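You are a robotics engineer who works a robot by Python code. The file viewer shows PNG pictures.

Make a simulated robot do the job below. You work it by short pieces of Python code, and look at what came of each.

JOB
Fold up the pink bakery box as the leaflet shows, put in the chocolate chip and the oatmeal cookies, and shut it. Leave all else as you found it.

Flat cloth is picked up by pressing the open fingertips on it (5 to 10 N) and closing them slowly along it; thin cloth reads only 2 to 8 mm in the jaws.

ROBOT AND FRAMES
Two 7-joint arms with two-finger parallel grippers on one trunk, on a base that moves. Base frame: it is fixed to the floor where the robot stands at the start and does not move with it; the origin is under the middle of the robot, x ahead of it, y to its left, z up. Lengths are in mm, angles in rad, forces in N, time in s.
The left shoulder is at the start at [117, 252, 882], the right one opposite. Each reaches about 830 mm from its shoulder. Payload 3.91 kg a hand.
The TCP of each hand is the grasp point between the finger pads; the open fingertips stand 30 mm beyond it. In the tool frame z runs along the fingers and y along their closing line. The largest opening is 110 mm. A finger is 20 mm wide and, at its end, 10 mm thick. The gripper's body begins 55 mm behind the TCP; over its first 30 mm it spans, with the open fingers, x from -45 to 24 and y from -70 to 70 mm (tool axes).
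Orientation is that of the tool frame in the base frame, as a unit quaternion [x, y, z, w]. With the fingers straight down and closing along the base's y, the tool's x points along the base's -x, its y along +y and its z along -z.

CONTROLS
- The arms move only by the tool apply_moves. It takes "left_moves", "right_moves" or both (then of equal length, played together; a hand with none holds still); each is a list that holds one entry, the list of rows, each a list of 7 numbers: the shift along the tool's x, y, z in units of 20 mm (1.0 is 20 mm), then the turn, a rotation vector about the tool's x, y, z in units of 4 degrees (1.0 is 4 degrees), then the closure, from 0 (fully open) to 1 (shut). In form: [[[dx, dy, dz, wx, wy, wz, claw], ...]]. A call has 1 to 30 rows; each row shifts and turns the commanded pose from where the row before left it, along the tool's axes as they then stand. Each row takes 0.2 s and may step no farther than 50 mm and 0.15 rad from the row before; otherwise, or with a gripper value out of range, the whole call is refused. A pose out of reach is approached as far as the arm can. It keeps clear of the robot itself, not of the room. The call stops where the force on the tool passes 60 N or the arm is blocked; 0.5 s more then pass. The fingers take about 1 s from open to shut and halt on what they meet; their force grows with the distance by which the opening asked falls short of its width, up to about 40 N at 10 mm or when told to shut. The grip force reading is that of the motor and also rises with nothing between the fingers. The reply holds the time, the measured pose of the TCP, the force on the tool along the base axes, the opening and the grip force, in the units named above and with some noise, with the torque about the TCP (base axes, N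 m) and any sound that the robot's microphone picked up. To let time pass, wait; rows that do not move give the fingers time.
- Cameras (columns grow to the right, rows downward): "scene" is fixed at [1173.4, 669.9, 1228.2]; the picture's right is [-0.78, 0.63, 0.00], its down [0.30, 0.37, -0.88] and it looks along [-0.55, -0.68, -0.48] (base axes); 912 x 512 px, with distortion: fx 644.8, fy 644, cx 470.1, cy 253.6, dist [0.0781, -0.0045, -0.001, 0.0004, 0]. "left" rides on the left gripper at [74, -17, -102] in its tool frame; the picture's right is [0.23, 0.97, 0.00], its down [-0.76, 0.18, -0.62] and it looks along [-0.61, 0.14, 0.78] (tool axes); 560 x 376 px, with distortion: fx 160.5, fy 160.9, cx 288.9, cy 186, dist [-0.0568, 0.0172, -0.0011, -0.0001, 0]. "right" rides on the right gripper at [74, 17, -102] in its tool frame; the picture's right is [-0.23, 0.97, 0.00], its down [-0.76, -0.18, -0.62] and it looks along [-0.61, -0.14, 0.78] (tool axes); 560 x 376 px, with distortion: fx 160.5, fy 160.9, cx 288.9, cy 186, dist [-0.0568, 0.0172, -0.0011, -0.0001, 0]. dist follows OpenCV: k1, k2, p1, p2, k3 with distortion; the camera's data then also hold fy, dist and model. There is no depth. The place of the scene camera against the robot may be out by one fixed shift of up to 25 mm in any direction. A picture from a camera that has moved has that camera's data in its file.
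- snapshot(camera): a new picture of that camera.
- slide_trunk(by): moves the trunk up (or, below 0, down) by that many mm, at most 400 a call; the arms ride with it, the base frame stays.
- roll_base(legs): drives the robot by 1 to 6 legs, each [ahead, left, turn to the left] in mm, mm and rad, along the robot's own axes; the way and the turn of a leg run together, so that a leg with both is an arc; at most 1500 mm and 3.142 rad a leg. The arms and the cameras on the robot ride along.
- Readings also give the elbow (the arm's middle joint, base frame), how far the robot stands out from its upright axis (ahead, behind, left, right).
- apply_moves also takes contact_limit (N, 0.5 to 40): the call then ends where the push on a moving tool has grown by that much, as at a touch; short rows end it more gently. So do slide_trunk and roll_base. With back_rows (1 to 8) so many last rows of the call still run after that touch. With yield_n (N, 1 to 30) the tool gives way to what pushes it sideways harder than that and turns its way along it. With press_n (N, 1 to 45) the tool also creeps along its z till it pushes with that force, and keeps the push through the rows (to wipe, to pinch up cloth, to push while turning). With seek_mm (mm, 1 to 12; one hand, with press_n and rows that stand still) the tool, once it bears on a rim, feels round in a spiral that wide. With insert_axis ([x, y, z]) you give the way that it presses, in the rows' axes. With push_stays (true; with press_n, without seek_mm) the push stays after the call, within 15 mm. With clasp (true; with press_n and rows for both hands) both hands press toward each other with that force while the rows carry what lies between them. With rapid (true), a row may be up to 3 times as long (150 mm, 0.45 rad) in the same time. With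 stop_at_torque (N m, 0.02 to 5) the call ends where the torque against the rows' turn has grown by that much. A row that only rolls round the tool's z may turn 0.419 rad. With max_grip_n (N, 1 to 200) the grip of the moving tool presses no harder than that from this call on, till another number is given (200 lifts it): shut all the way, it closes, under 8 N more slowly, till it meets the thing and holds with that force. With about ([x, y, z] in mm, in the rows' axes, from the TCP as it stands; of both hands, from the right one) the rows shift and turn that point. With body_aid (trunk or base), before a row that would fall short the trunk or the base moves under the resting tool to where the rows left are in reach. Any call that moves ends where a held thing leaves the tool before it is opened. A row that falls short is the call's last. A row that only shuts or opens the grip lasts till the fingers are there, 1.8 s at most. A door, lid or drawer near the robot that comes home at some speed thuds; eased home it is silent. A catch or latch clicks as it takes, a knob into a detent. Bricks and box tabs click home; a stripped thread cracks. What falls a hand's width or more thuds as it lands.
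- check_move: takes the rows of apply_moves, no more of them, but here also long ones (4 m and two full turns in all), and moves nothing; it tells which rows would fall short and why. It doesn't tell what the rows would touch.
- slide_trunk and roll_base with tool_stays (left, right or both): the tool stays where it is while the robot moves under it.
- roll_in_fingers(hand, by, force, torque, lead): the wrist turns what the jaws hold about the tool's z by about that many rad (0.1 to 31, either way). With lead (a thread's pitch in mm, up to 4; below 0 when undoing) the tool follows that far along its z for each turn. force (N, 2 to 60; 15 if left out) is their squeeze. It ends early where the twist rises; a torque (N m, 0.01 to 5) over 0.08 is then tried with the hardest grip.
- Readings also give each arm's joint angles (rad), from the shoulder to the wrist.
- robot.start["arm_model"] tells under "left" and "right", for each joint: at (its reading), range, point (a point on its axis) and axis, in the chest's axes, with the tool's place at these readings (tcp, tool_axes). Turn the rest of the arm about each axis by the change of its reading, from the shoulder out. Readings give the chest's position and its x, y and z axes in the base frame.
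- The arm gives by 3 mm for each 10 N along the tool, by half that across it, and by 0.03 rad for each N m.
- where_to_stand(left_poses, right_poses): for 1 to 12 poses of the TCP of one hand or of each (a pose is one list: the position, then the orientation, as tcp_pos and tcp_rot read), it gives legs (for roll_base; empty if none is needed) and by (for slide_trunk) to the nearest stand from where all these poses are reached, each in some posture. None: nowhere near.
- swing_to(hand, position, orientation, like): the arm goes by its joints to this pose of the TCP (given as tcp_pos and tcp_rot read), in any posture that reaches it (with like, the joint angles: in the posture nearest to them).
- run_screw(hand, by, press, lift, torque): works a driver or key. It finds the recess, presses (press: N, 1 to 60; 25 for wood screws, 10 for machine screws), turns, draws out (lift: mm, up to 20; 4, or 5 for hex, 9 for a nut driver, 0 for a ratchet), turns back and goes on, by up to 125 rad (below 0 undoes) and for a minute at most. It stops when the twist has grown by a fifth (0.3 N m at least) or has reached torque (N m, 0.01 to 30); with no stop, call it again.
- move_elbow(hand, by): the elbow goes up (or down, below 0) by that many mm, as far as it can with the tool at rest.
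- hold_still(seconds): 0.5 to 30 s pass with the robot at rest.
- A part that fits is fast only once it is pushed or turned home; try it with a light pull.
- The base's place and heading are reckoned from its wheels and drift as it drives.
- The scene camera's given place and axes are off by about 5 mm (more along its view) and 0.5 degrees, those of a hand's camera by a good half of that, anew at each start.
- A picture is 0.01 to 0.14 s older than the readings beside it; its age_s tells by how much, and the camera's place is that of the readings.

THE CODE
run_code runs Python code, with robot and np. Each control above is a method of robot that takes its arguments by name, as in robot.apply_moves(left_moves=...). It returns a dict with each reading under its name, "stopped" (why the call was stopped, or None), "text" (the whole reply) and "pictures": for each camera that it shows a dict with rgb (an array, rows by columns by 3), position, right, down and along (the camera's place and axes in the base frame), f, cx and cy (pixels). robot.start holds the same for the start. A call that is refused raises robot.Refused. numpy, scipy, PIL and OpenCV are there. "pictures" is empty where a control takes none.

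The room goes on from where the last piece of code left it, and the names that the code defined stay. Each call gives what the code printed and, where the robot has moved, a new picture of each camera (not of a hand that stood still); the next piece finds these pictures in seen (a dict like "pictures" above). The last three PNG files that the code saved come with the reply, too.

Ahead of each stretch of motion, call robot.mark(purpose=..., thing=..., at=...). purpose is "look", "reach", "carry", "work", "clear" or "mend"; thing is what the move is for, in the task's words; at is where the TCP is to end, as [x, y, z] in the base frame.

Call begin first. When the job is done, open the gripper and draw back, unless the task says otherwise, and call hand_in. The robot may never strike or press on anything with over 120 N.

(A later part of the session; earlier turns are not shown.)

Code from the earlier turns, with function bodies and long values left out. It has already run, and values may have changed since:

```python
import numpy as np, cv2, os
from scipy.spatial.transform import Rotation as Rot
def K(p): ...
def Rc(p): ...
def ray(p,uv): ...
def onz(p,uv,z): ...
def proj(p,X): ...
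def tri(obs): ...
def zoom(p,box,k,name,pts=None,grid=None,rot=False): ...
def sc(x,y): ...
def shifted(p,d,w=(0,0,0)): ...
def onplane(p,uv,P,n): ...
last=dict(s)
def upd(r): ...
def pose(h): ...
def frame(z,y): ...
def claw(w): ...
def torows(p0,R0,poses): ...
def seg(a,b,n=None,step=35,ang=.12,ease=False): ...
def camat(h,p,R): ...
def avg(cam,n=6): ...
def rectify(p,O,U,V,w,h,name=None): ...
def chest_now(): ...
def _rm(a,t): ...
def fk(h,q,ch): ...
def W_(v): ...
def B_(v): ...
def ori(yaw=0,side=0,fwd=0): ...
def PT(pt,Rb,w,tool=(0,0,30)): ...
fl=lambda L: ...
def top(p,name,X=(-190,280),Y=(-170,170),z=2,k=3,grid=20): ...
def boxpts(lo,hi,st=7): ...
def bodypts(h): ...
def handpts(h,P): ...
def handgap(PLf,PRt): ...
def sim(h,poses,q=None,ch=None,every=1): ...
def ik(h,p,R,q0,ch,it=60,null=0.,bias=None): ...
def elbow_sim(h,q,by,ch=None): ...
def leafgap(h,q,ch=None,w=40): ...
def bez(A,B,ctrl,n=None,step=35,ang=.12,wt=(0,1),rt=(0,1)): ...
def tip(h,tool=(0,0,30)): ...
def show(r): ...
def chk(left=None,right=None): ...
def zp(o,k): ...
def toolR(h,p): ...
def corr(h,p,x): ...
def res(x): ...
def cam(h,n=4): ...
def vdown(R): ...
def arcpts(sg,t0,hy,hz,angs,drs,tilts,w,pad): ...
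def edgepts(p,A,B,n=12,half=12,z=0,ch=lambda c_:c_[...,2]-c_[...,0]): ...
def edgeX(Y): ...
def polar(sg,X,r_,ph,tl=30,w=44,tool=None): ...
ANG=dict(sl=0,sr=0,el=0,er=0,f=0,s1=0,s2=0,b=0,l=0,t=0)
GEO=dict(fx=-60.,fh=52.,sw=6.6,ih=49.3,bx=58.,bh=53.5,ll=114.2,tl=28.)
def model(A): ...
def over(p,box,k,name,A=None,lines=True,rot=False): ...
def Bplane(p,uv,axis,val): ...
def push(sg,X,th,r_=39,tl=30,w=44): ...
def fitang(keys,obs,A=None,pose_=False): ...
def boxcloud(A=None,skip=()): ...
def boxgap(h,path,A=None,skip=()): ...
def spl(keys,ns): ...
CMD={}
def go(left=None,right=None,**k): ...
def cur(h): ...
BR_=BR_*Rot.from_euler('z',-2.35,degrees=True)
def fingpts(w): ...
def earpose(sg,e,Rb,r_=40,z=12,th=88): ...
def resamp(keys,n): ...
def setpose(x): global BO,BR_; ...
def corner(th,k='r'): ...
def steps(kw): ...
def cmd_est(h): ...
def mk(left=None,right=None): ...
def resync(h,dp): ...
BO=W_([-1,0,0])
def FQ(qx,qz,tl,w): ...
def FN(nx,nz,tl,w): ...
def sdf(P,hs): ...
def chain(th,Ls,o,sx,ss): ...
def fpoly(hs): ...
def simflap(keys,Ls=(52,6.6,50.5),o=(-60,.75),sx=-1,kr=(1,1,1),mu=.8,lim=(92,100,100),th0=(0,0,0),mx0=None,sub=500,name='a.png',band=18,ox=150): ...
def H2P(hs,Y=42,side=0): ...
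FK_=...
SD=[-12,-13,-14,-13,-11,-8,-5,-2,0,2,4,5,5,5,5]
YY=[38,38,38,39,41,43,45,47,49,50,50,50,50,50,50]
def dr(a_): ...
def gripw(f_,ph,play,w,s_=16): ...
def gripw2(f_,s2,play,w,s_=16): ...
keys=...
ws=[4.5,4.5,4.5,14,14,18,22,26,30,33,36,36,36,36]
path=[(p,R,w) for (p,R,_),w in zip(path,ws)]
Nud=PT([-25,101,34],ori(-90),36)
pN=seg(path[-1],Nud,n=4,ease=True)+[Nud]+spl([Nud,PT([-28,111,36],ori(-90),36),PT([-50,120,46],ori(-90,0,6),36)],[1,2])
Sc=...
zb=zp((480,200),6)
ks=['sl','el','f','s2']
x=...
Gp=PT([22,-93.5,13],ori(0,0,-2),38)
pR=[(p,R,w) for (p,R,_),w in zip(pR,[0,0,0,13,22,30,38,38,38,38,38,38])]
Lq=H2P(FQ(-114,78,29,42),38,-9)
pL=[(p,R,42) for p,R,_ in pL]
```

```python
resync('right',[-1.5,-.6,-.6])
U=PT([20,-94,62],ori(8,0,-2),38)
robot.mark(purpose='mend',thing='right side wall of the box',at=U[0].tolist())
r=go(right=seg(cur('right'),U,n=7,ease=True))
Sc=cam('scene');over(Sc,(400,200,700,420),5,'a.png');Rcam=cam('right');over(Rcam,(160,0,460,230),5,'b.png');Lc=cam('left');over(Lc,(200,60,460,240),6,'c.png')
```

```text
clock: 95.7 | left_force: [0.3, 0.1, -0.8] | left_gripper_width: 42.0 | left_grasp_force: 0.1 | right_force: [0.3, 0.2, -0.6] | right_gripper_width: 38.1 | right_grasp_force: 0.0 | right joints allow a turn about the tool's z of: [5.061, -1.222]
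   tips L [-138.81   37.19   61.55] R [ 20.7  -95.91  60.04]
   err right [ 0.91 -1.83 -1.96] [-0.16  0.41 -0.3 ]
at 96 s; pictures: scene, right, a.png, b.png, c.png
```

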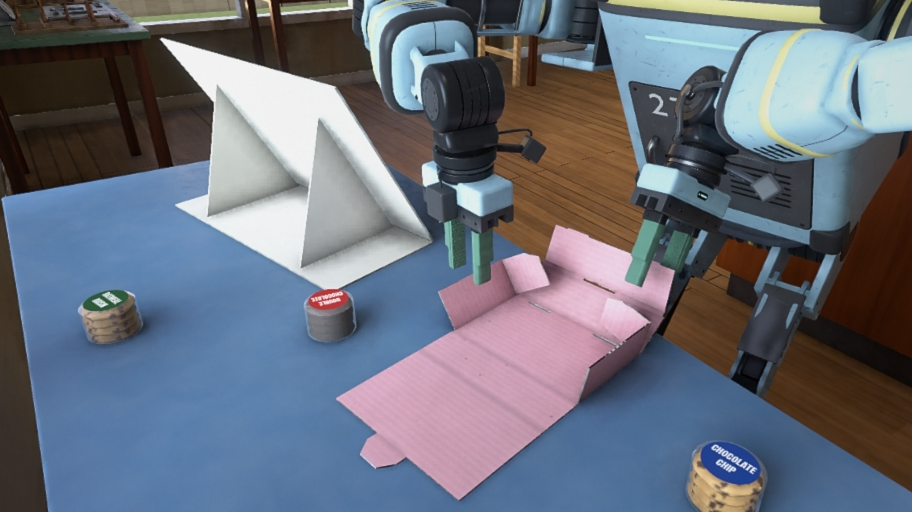

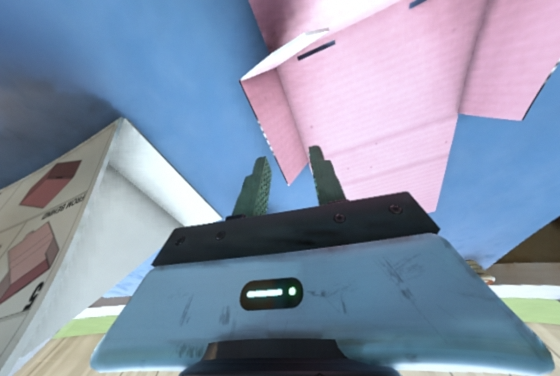

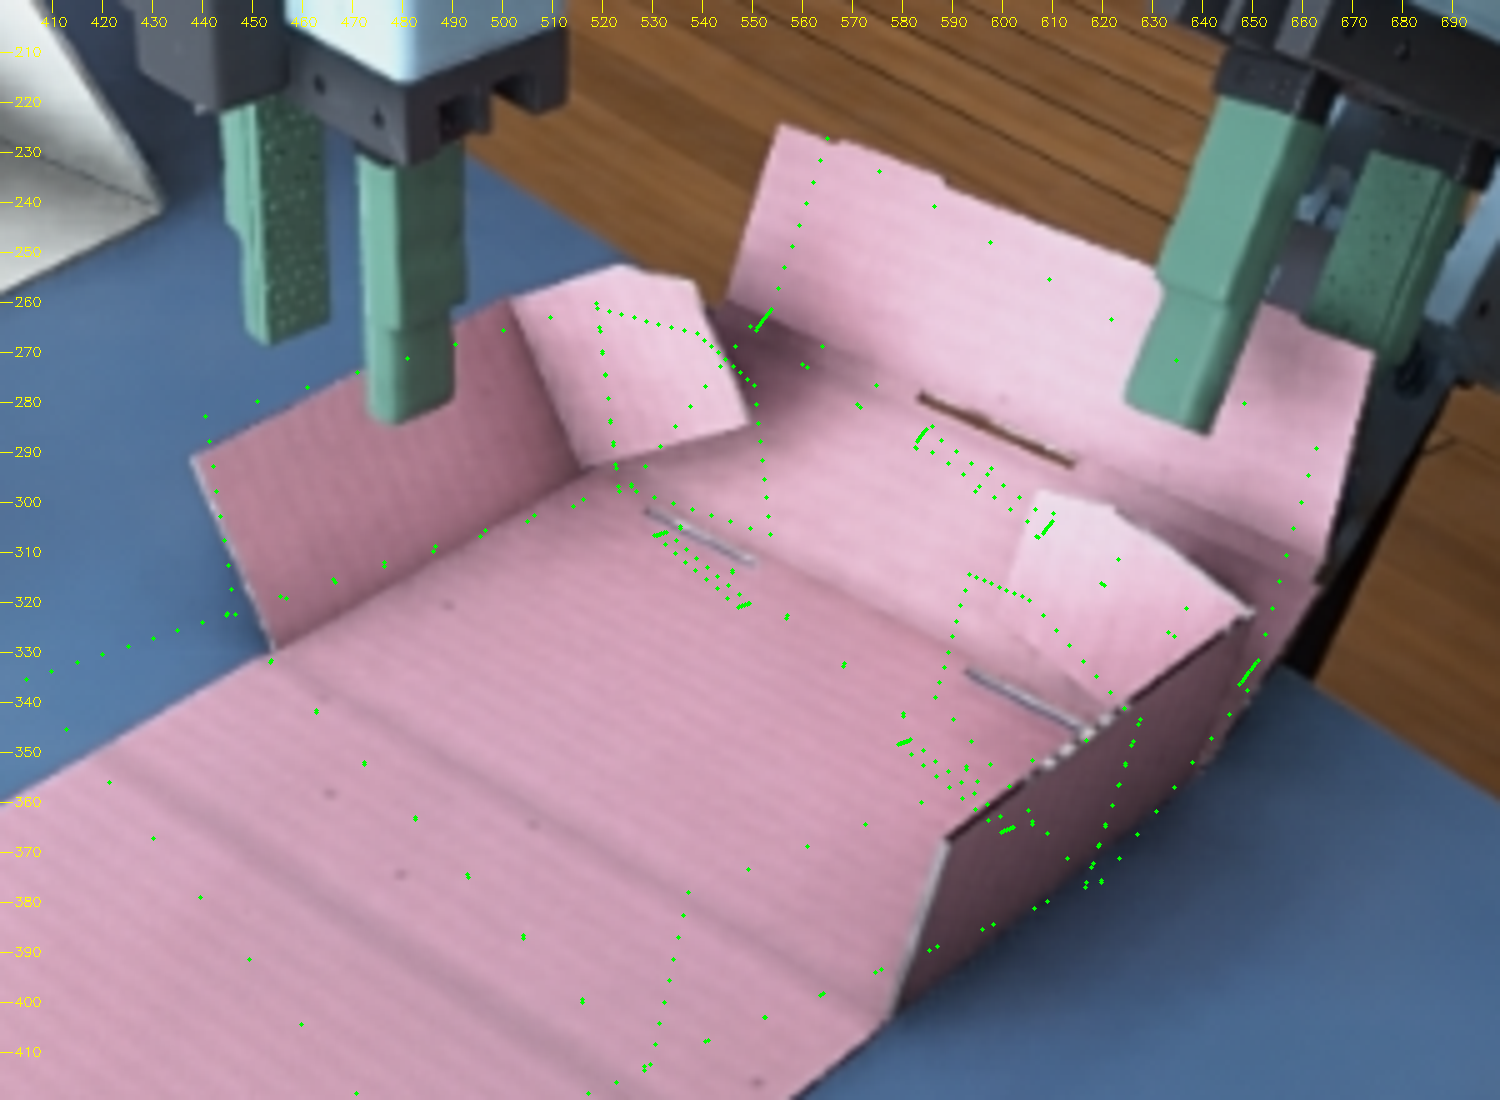

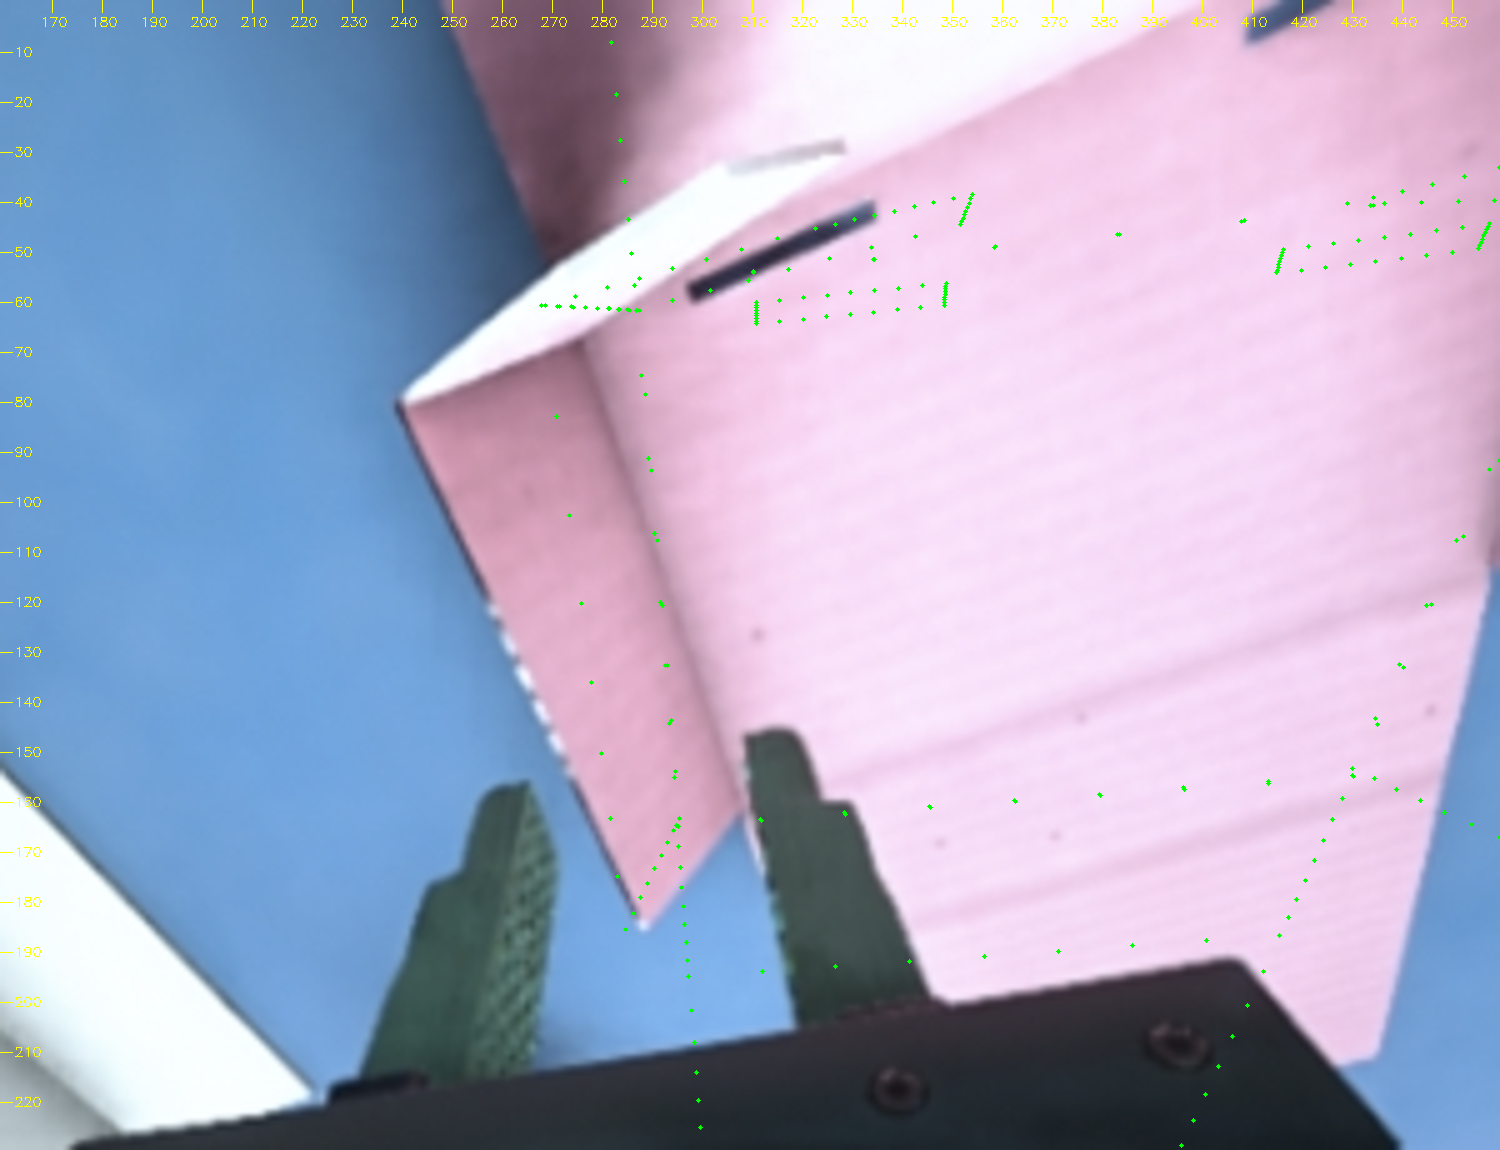

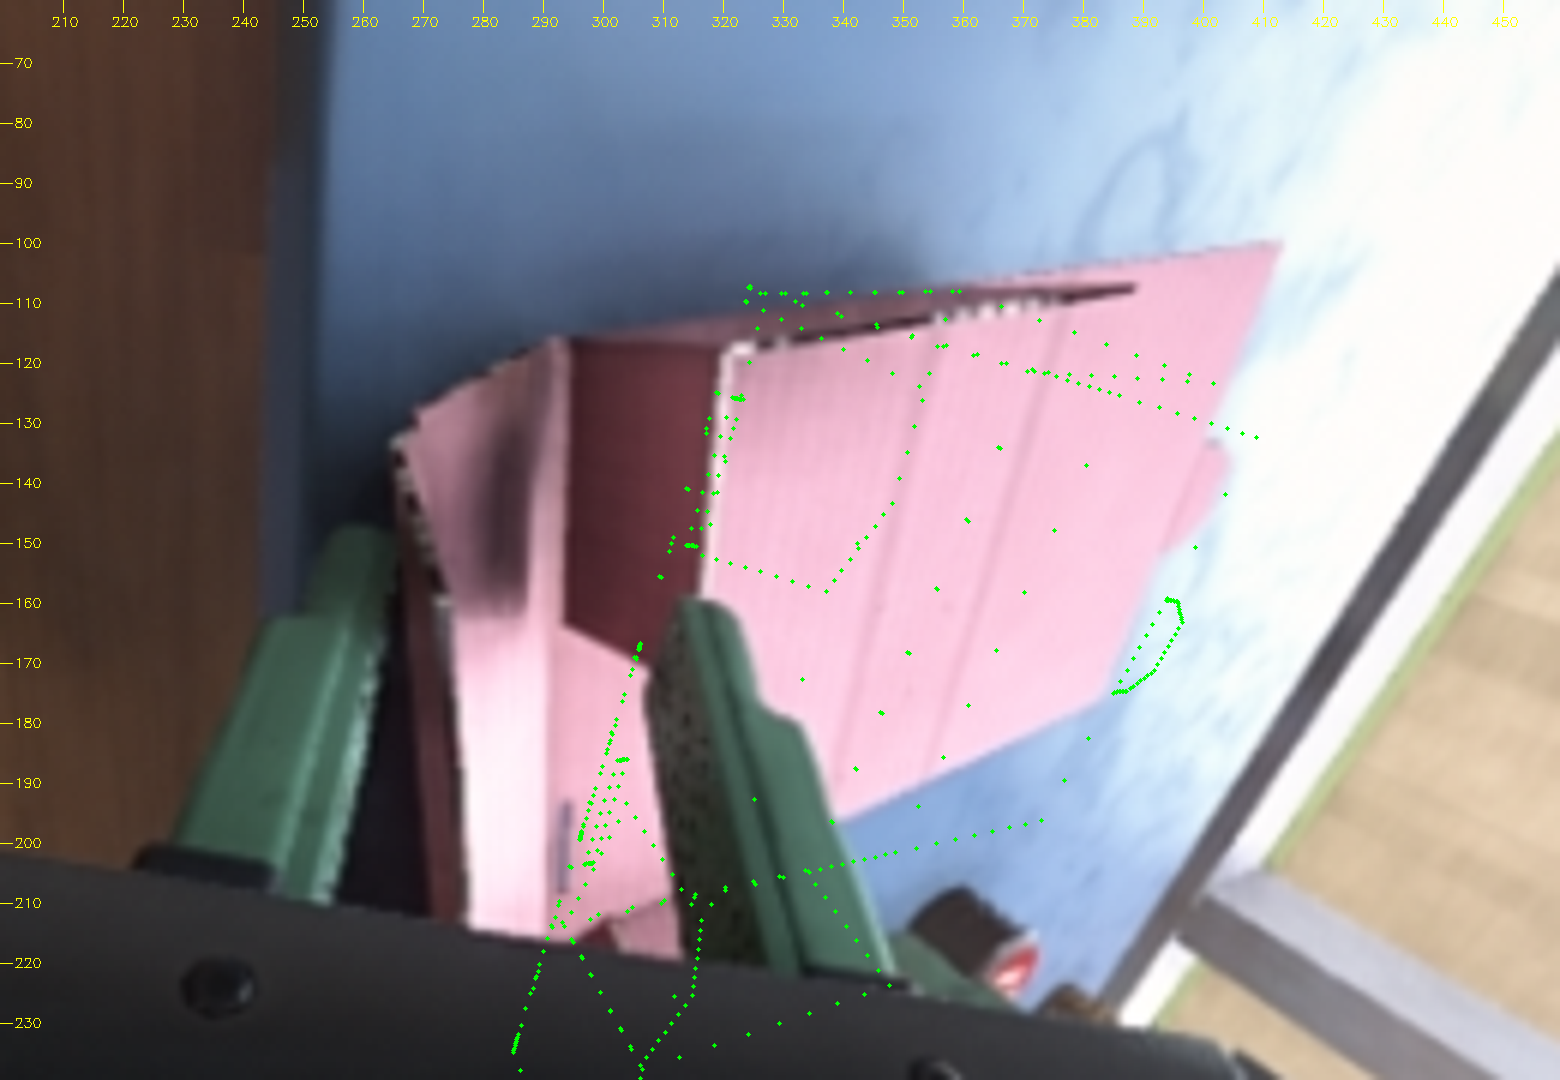

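```python
za=zp((400,200),5);zb=zp((160,0),5);ks=['sl','el','sr','er','f','s2']
BO_prev,BR_prev=BO.copy(),BR_
x=fitang(ks,[(Sc,'sl',2,za(945,841)),(Sc,'sl',3,za(1253,610)),(Sc,'sl',1,za(889,1017)),(Sc,'el',3,za(1038,490)),(Sc,'s2',2,za(780,122)),(Sc,'s2',1,za(1375,351)),(Sc,'tslot',1,za(1078,462)),(Sc,'tslot',3,za(916,398)),(Sc,'l',1,(459,500)),(Sc,'l',2,(335.5,399.5)),(Sc,'slotr',2,za(751,566)),(Sc,'slotl',2,za(962,673)),(Sc,'sr',2,za(192,459)),(Sc,'sr',3,za(509,297)),(Sc,'er',4,za(750,423)),(Sc,'er',3,za(693,281)),(Sc,'er',2,za(621,263)),(Rcam,'sr',2,zb(643,928)),(Rcam,'sr',3,zb(399,403))],pose_=True)
ANG.update(zip(ks,x));setpose(x);print(BO,BR_.as_euler('zyx',degrees=True),tip('right'),tip('left'),edgeX(90),edgeX(-90))
print(boxgap('left',[cur('left')]))
for X,fw,Y in[(22,-2,-100),(10,0,-100),(22,-2,-90)]:
    G=PT([X,Y,12],ori(0,0,fw),0);sim('right',seg(cur('right'),G),every=100)
```

```text
{'sl': np.float64(79.8), 'el': np.float64(83.5), 'sr': np.float64(56.4), 'er': np.float64(83.6), 'f': np.float64(34.9), 's2': np.float64(36.5), 'dx': np.float64(-23.9), 'dy': np.float64(0.3), 'dyaw': np.float64(15.7)} [ 0.2 -0.3  0.4 -0.6  0.1 -0.2  0.4  0.8  0.3  0.3 -0.3  0.3  0.2 -1.  -0.1  0.3 -0.4 -0.1  0.3 -1.5  0.4  0.1  0.1 -0.2 -0.  -0.6 -0.1 -0.6  0.3
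 -0.3 -0.3 -0.2 -0.5 -0.1  1.2  0.9  0.4  0.6]
[704.24 239.24 779.48] [ 5.71  0.   -0.  ] [  16.87 -104.69   60.04] [-100.68   66.6    61.55] -108.06837405790964 -142.4866744585078
[4]
  right 0 [ 2.18  0.42 -1.8   1.66 -1.49  1.37 -1.85] 0.0 elbow [ 640. -145. 1097.] leaf [109.  35. 102.]
  right 1 [ 2.14  0.4  -1.82  1.63 -1.53  1.34 -1.92] 0.0 elbow [ 642. -140. 1084.] leaf [101.  26. 105.]
  right 0 [ 2.18  0.43 -1.8   1.7  -1.51  1.36 -1.82] 0.0 elbow [ 639. -149. 1099.] leaf [111.  39. 101.]
  right 1 [ 2.15  0.42 -1.83  1.71 -1.57  1.32 -1.85] 0.0 elbow [ 640. -147. 1087.] leaf [105.  34. 105.]
  right 0 [ 2.18  0.41 -1.8   1.65 -1.49  1.37 -1.85] 0.0 elbow [ 641. -141. 1097.] leaf [108.  36. 107.]
  right 1 [ 2.13  0.37 -1.82  1.61 -1.52  1.34 -1.91] 0.0 elbow [ 644. -131. 1083.] leaf [ 98.  28. 115.]
at 96 s; pictures: none, as the robot has not moved
```

```python
resync('right',[.6,-1.4,-1.2]);CMD['right']=(CMD['right'][0],Rot.from_rotvec(BR_.apply(np.radians([-.2,.3,-.1])))*CMD['right'][1],38)
G0=PT([14,-109,12],ori(0,0,0),40)
pR=spl([cur('right'),PT([14,-110,50],ori(0),40),G0],[2,3]);pR=[(p,R,41) for p,R,_ in pR]
gp=boxgap('right',pR);print(gp)
if min(gp)>=5 and chk(right=pR):
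    robot.mark(purpose='mend',thing='right side wall of the box (hold upright)',at=PT([14,-90.5,12],ori(0),0)[0].tolist())
    pc=[PT([14,Y,12],ori(0,.5),w) for Y,w in[(-108.8,30),(-108,22),(-103,15),(-97,8),(-91.5,0),(-90.4,0),(-90.4,0)]]
    r=go(right=pR+pc);ANG.update(sr=90.5)
    Sc=cam('scene');over(Sc,(400,200,700,420),5,'a.png');Rcam=cam('right');over(Rcam,(200,0,500,230),5,'b.png')
```

```text
[16, 13, 11, 11, 7]
every row is in reach
clock: 98.8 | left_force: [-0.7, 0.0, -0.6] | left_gripper_width: 42.0 | left_grasp_force: 0.1 | right_force: [0.0, -0.1, -0.1] | right_gripper_width: 1.1 | right_grasp_force: 39.7 | right joints allow a turn about the tool's z of: [4.887, -1.047]
   tips L [-100.67   66.7    61.55] R [ 12.74 -88.98  12.72]
   err right [-1.31  1.4   0.72] [ 0.04 -0.09  0.02]
at 99 s; pictures: scene, right, a.png, b.png
```

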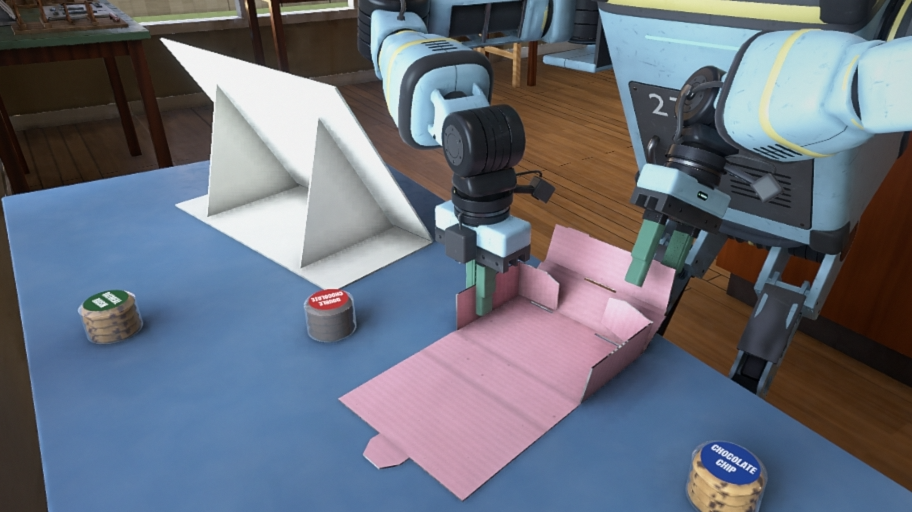

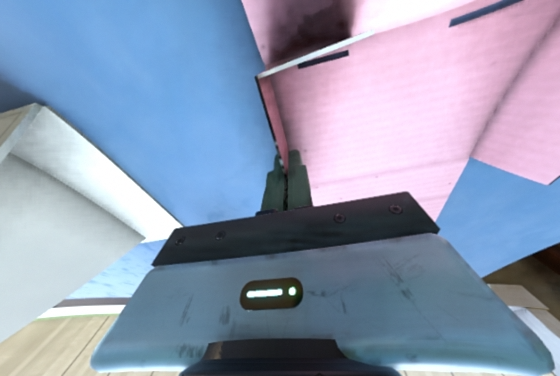

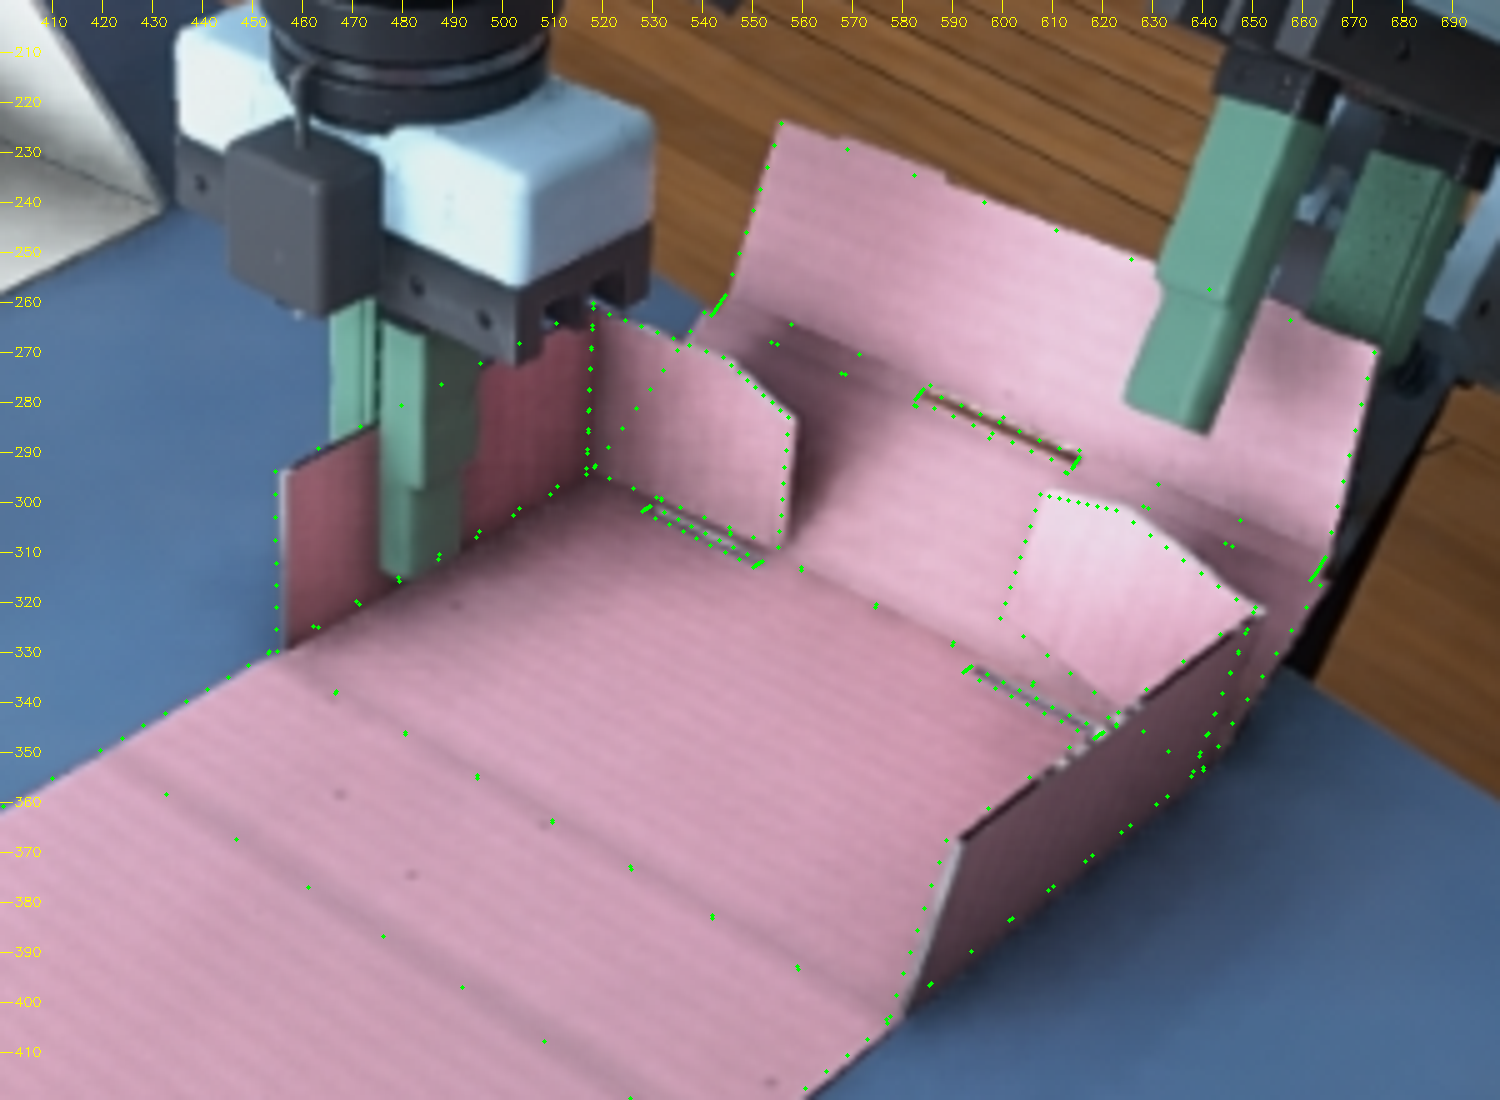

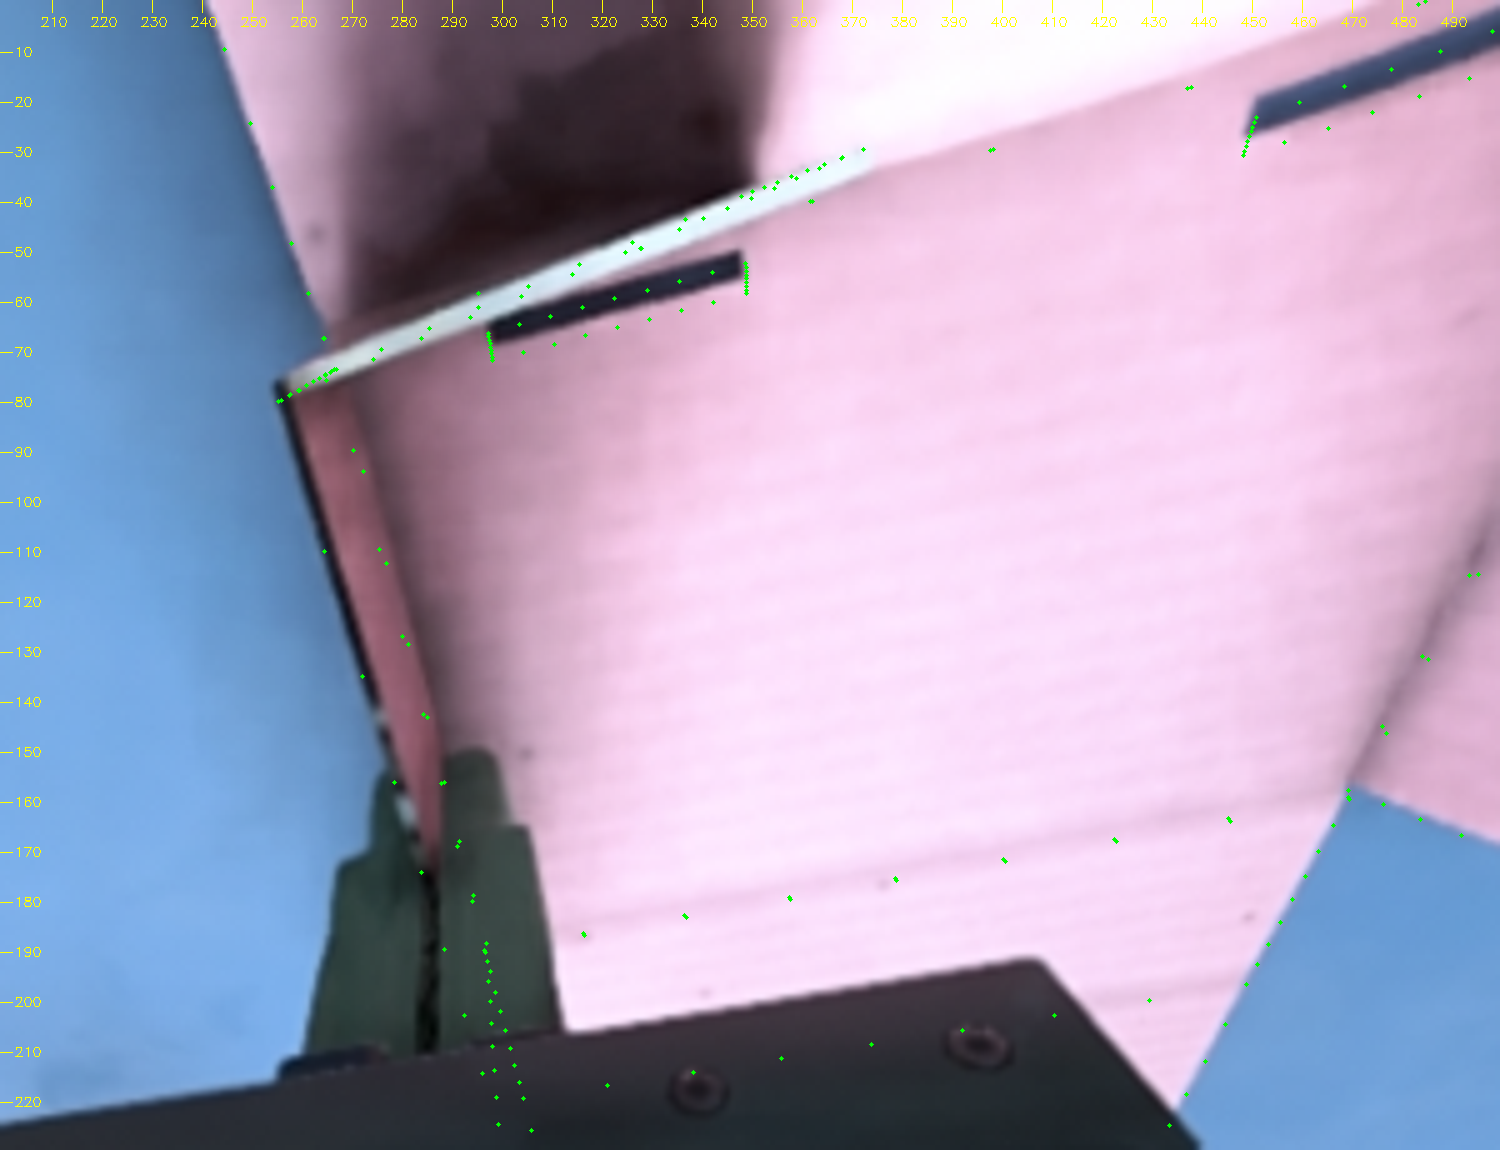

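```python
import inspect
print(BO, BR_, ANG)
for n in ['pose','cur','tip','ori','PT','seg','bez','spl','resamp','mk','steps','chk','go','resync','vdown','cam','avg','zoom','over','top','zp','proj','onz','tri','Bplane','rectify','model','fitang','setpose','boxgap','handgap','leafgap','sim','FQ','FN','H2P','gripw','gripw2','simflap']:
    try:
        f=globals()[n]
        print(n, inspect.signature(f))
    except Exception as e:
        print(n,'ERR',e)
print(GEO)
print(CMD)
```

```text
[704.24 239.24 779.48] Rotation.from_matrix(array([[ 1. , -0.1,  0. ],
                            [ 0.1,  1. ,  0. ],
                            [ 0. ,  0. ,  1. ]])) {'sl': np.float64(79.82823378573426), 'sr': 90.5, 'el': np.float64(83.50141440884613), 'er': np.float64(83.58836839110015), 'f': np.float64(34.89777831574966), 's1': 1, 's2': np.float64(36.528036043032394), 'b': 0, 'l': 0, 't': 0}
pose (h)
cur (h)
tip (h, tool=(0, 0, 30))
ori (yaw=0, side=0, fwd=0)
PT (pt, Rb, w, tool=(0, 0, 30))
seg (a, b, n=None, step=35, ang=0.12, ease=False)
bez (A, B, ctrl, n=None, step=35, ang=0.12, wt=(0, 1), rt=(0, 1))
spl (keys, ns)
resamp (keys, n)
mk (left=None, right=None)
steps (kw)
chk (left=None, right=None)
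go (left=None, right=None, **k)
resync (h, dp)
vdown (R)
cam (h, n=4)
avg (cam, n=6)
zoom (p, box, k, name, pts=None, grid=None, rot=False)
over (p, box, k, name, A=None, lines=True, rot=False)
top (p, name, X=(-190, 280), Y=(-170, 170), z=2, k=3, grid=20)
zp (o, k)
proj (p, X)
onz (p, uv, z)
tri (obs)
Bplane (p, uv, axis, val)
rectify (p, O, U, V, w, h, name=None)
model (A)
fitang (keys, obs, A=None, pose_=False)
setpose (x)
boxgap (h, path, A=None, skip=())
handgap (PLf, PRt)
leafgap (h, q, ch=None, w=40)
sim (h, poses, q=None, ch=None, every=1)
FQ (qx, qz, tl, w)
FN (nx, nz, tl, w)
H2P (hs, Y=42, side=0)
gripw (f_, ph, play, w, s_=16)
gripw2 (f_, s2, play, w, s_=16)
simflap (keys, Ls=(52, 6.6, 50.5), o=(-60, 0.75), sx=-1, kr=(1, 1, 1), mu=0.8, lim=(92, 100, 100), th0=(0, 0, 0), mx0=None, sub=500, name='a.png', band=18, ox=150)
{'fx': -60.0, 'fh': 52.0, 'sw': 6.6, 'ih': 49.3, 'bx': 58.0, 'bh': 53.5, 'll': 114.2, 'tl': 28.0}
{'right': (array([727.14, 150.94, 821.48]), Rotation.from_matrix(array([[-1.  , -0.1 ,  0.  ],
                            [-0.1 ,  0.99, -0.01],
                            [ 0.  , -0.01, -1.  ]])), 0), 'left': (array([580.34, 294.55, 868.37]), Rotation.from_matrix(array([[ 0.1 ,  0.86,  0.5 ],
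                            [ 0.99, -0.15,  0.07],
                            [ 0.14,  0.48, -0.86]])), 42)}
at 99 s; pictures: none, as the robot has not moved
```

```python
ps=cam('scene'); pl=cam('left'); pr=cam('right')
c=proj(ps,W_([0,0,20])); print(c)
over(ps,(int(c[0]-130),int(c[1]-100),int(c[0]+130),int(c[1]+90)),4,'a.png')
over(pl,(0,0,560,376),2,'b.png')
over(pr,(0,0,560,376),2,'c.png')
print(B_(tip('left')),B_(tip('right')))
print(last.keys() if hasattr(last,'keys') else last)
```

```text
[[544.14 328.25]]
Traceback (most recent call last):
  File "code67", line 4, in <module>
    over(ps,(int(c[0]-130),int(c[1]-100),int(c[0]+130),int(c[1]+90)),4,'a.png')
             ~~~^^^^^^^^^^
TypeError: only length-1 arrays can be converted to Python scalars
at 99 s; pictures: none, as the robot has not moved
```

```python
c=c[0]
over(ps,(int(c[0]-130),int(c[1]-100),int(c[0]+130),int(c[1]+90)),4,'a.png')
over(pl,(0,0,560,376),2,'b.png')
over(pr,(0,0,560,376),2,'c.png')
print(B_(tip('left')),B_(tip('right')))
print(last.keys() if hasattr(last,'keys') else last)
```

```text
[-818.09  -91.59 -717.93] [-720.74 -257.78 -766.76]
dict_keys(['stopped', 'text', 'clock', 'left_tcp_pos', 'left_tcp_rot', 'left_force', 'left_ft_torque', 'left_gripper_width', 'left_grasp_force', 'left_joint angles', 'left_elbow', 'right_tcp_pos', 'right_tcp_rot', 'right_force', 'right_ft_torque', 'right_gripper_width', 'right_grasp_force', 'right_joint angles', 'right_elbow', 'trunk travel left (down, up)', 'robot x, y, heading', 'stands out', 'chest position', 'chest axes', 'pictures', 'arm_model', "right joints allow a turn about the tool's z of", "left joints allow a turn about the tool's z of", 'left_mean force', 'right_mean force', 'right_still pressing with', 'stopped in row 8 (left hand)',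 'left_still pressing with'])
at 99 s; pictures: a.png, b.png, c.png
```

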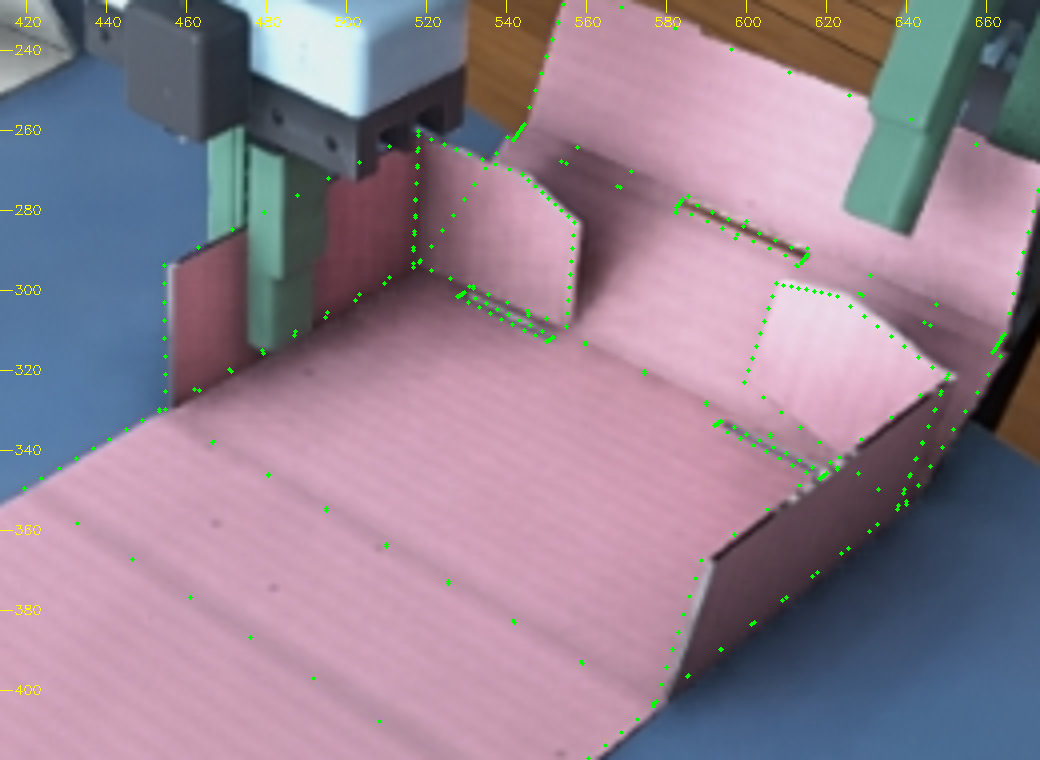

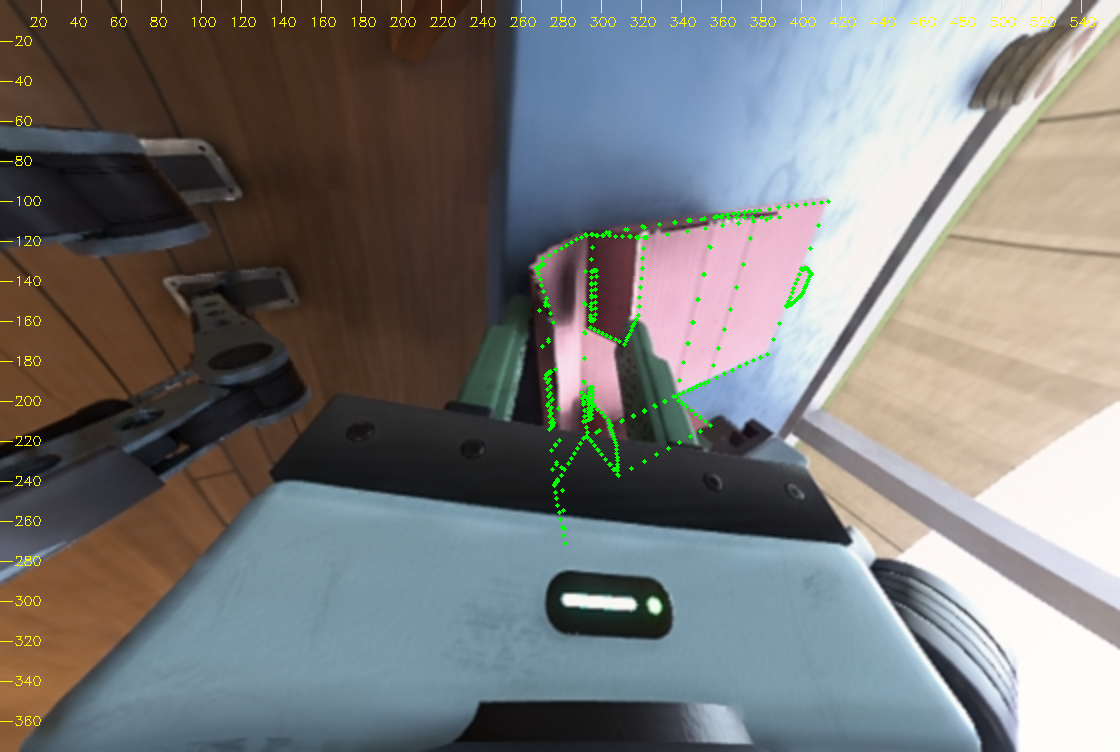

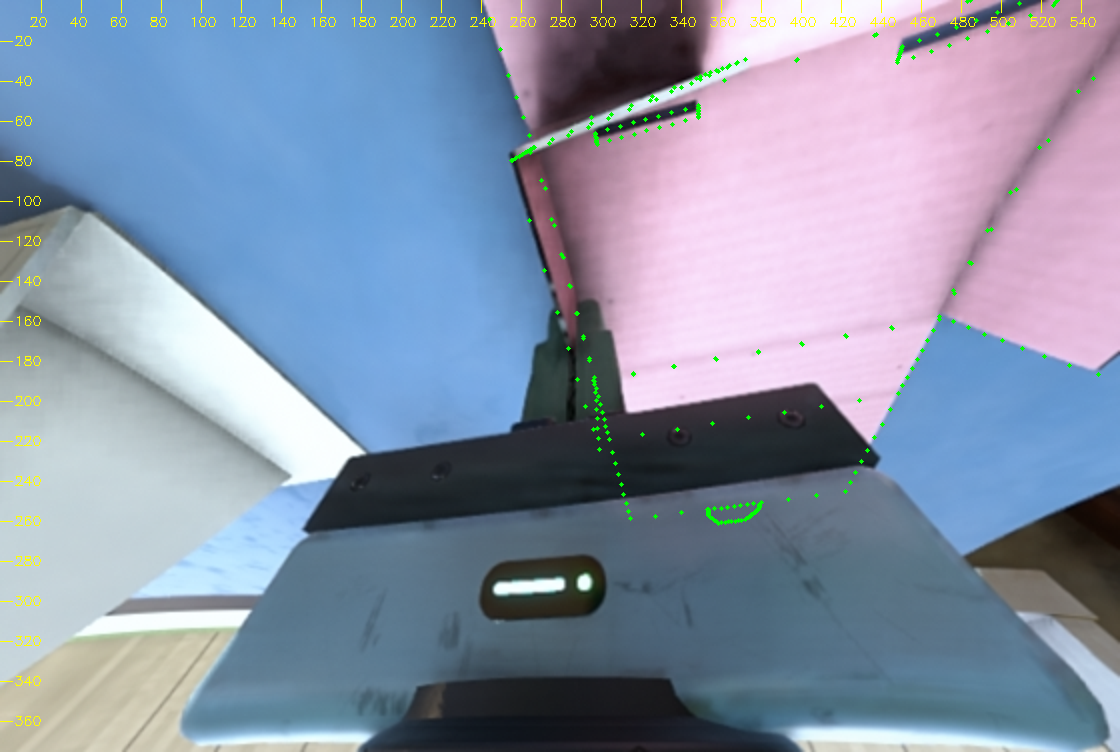

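```python
print(tip('left'),tip('right'))
```

```text
[-100.67   66.7    61.55] [ 12.74 -88.98  12.72]
at 99 s; pictures: none, as the robot has not moved
```

```python
KR=[FQ(-128,76,22,20),FQ(-112,71,24,22),FQ(-85,74,27,28),FQ(-55,79,30,35),FN(-72,52,30,38),FN(-63,42,30,38),FN(-62,35,20,35),FN(-62,29,10,30),FN(-62,22,3,24),FN(-62,17,0,16)]
simflap(np.array(KR),kr=(1,30,1),lim=(93,100,175),th0=(35,1,36),mx0=(101,0,100),name='a.png')
simflap(np.array(KR),kr=(1,1,1),lim=(93,100,110),th0=(35,1,36),mx0=(101,0,100),name='b.png')
```

```text
at 99 s; pictures: a.png, b.png
```

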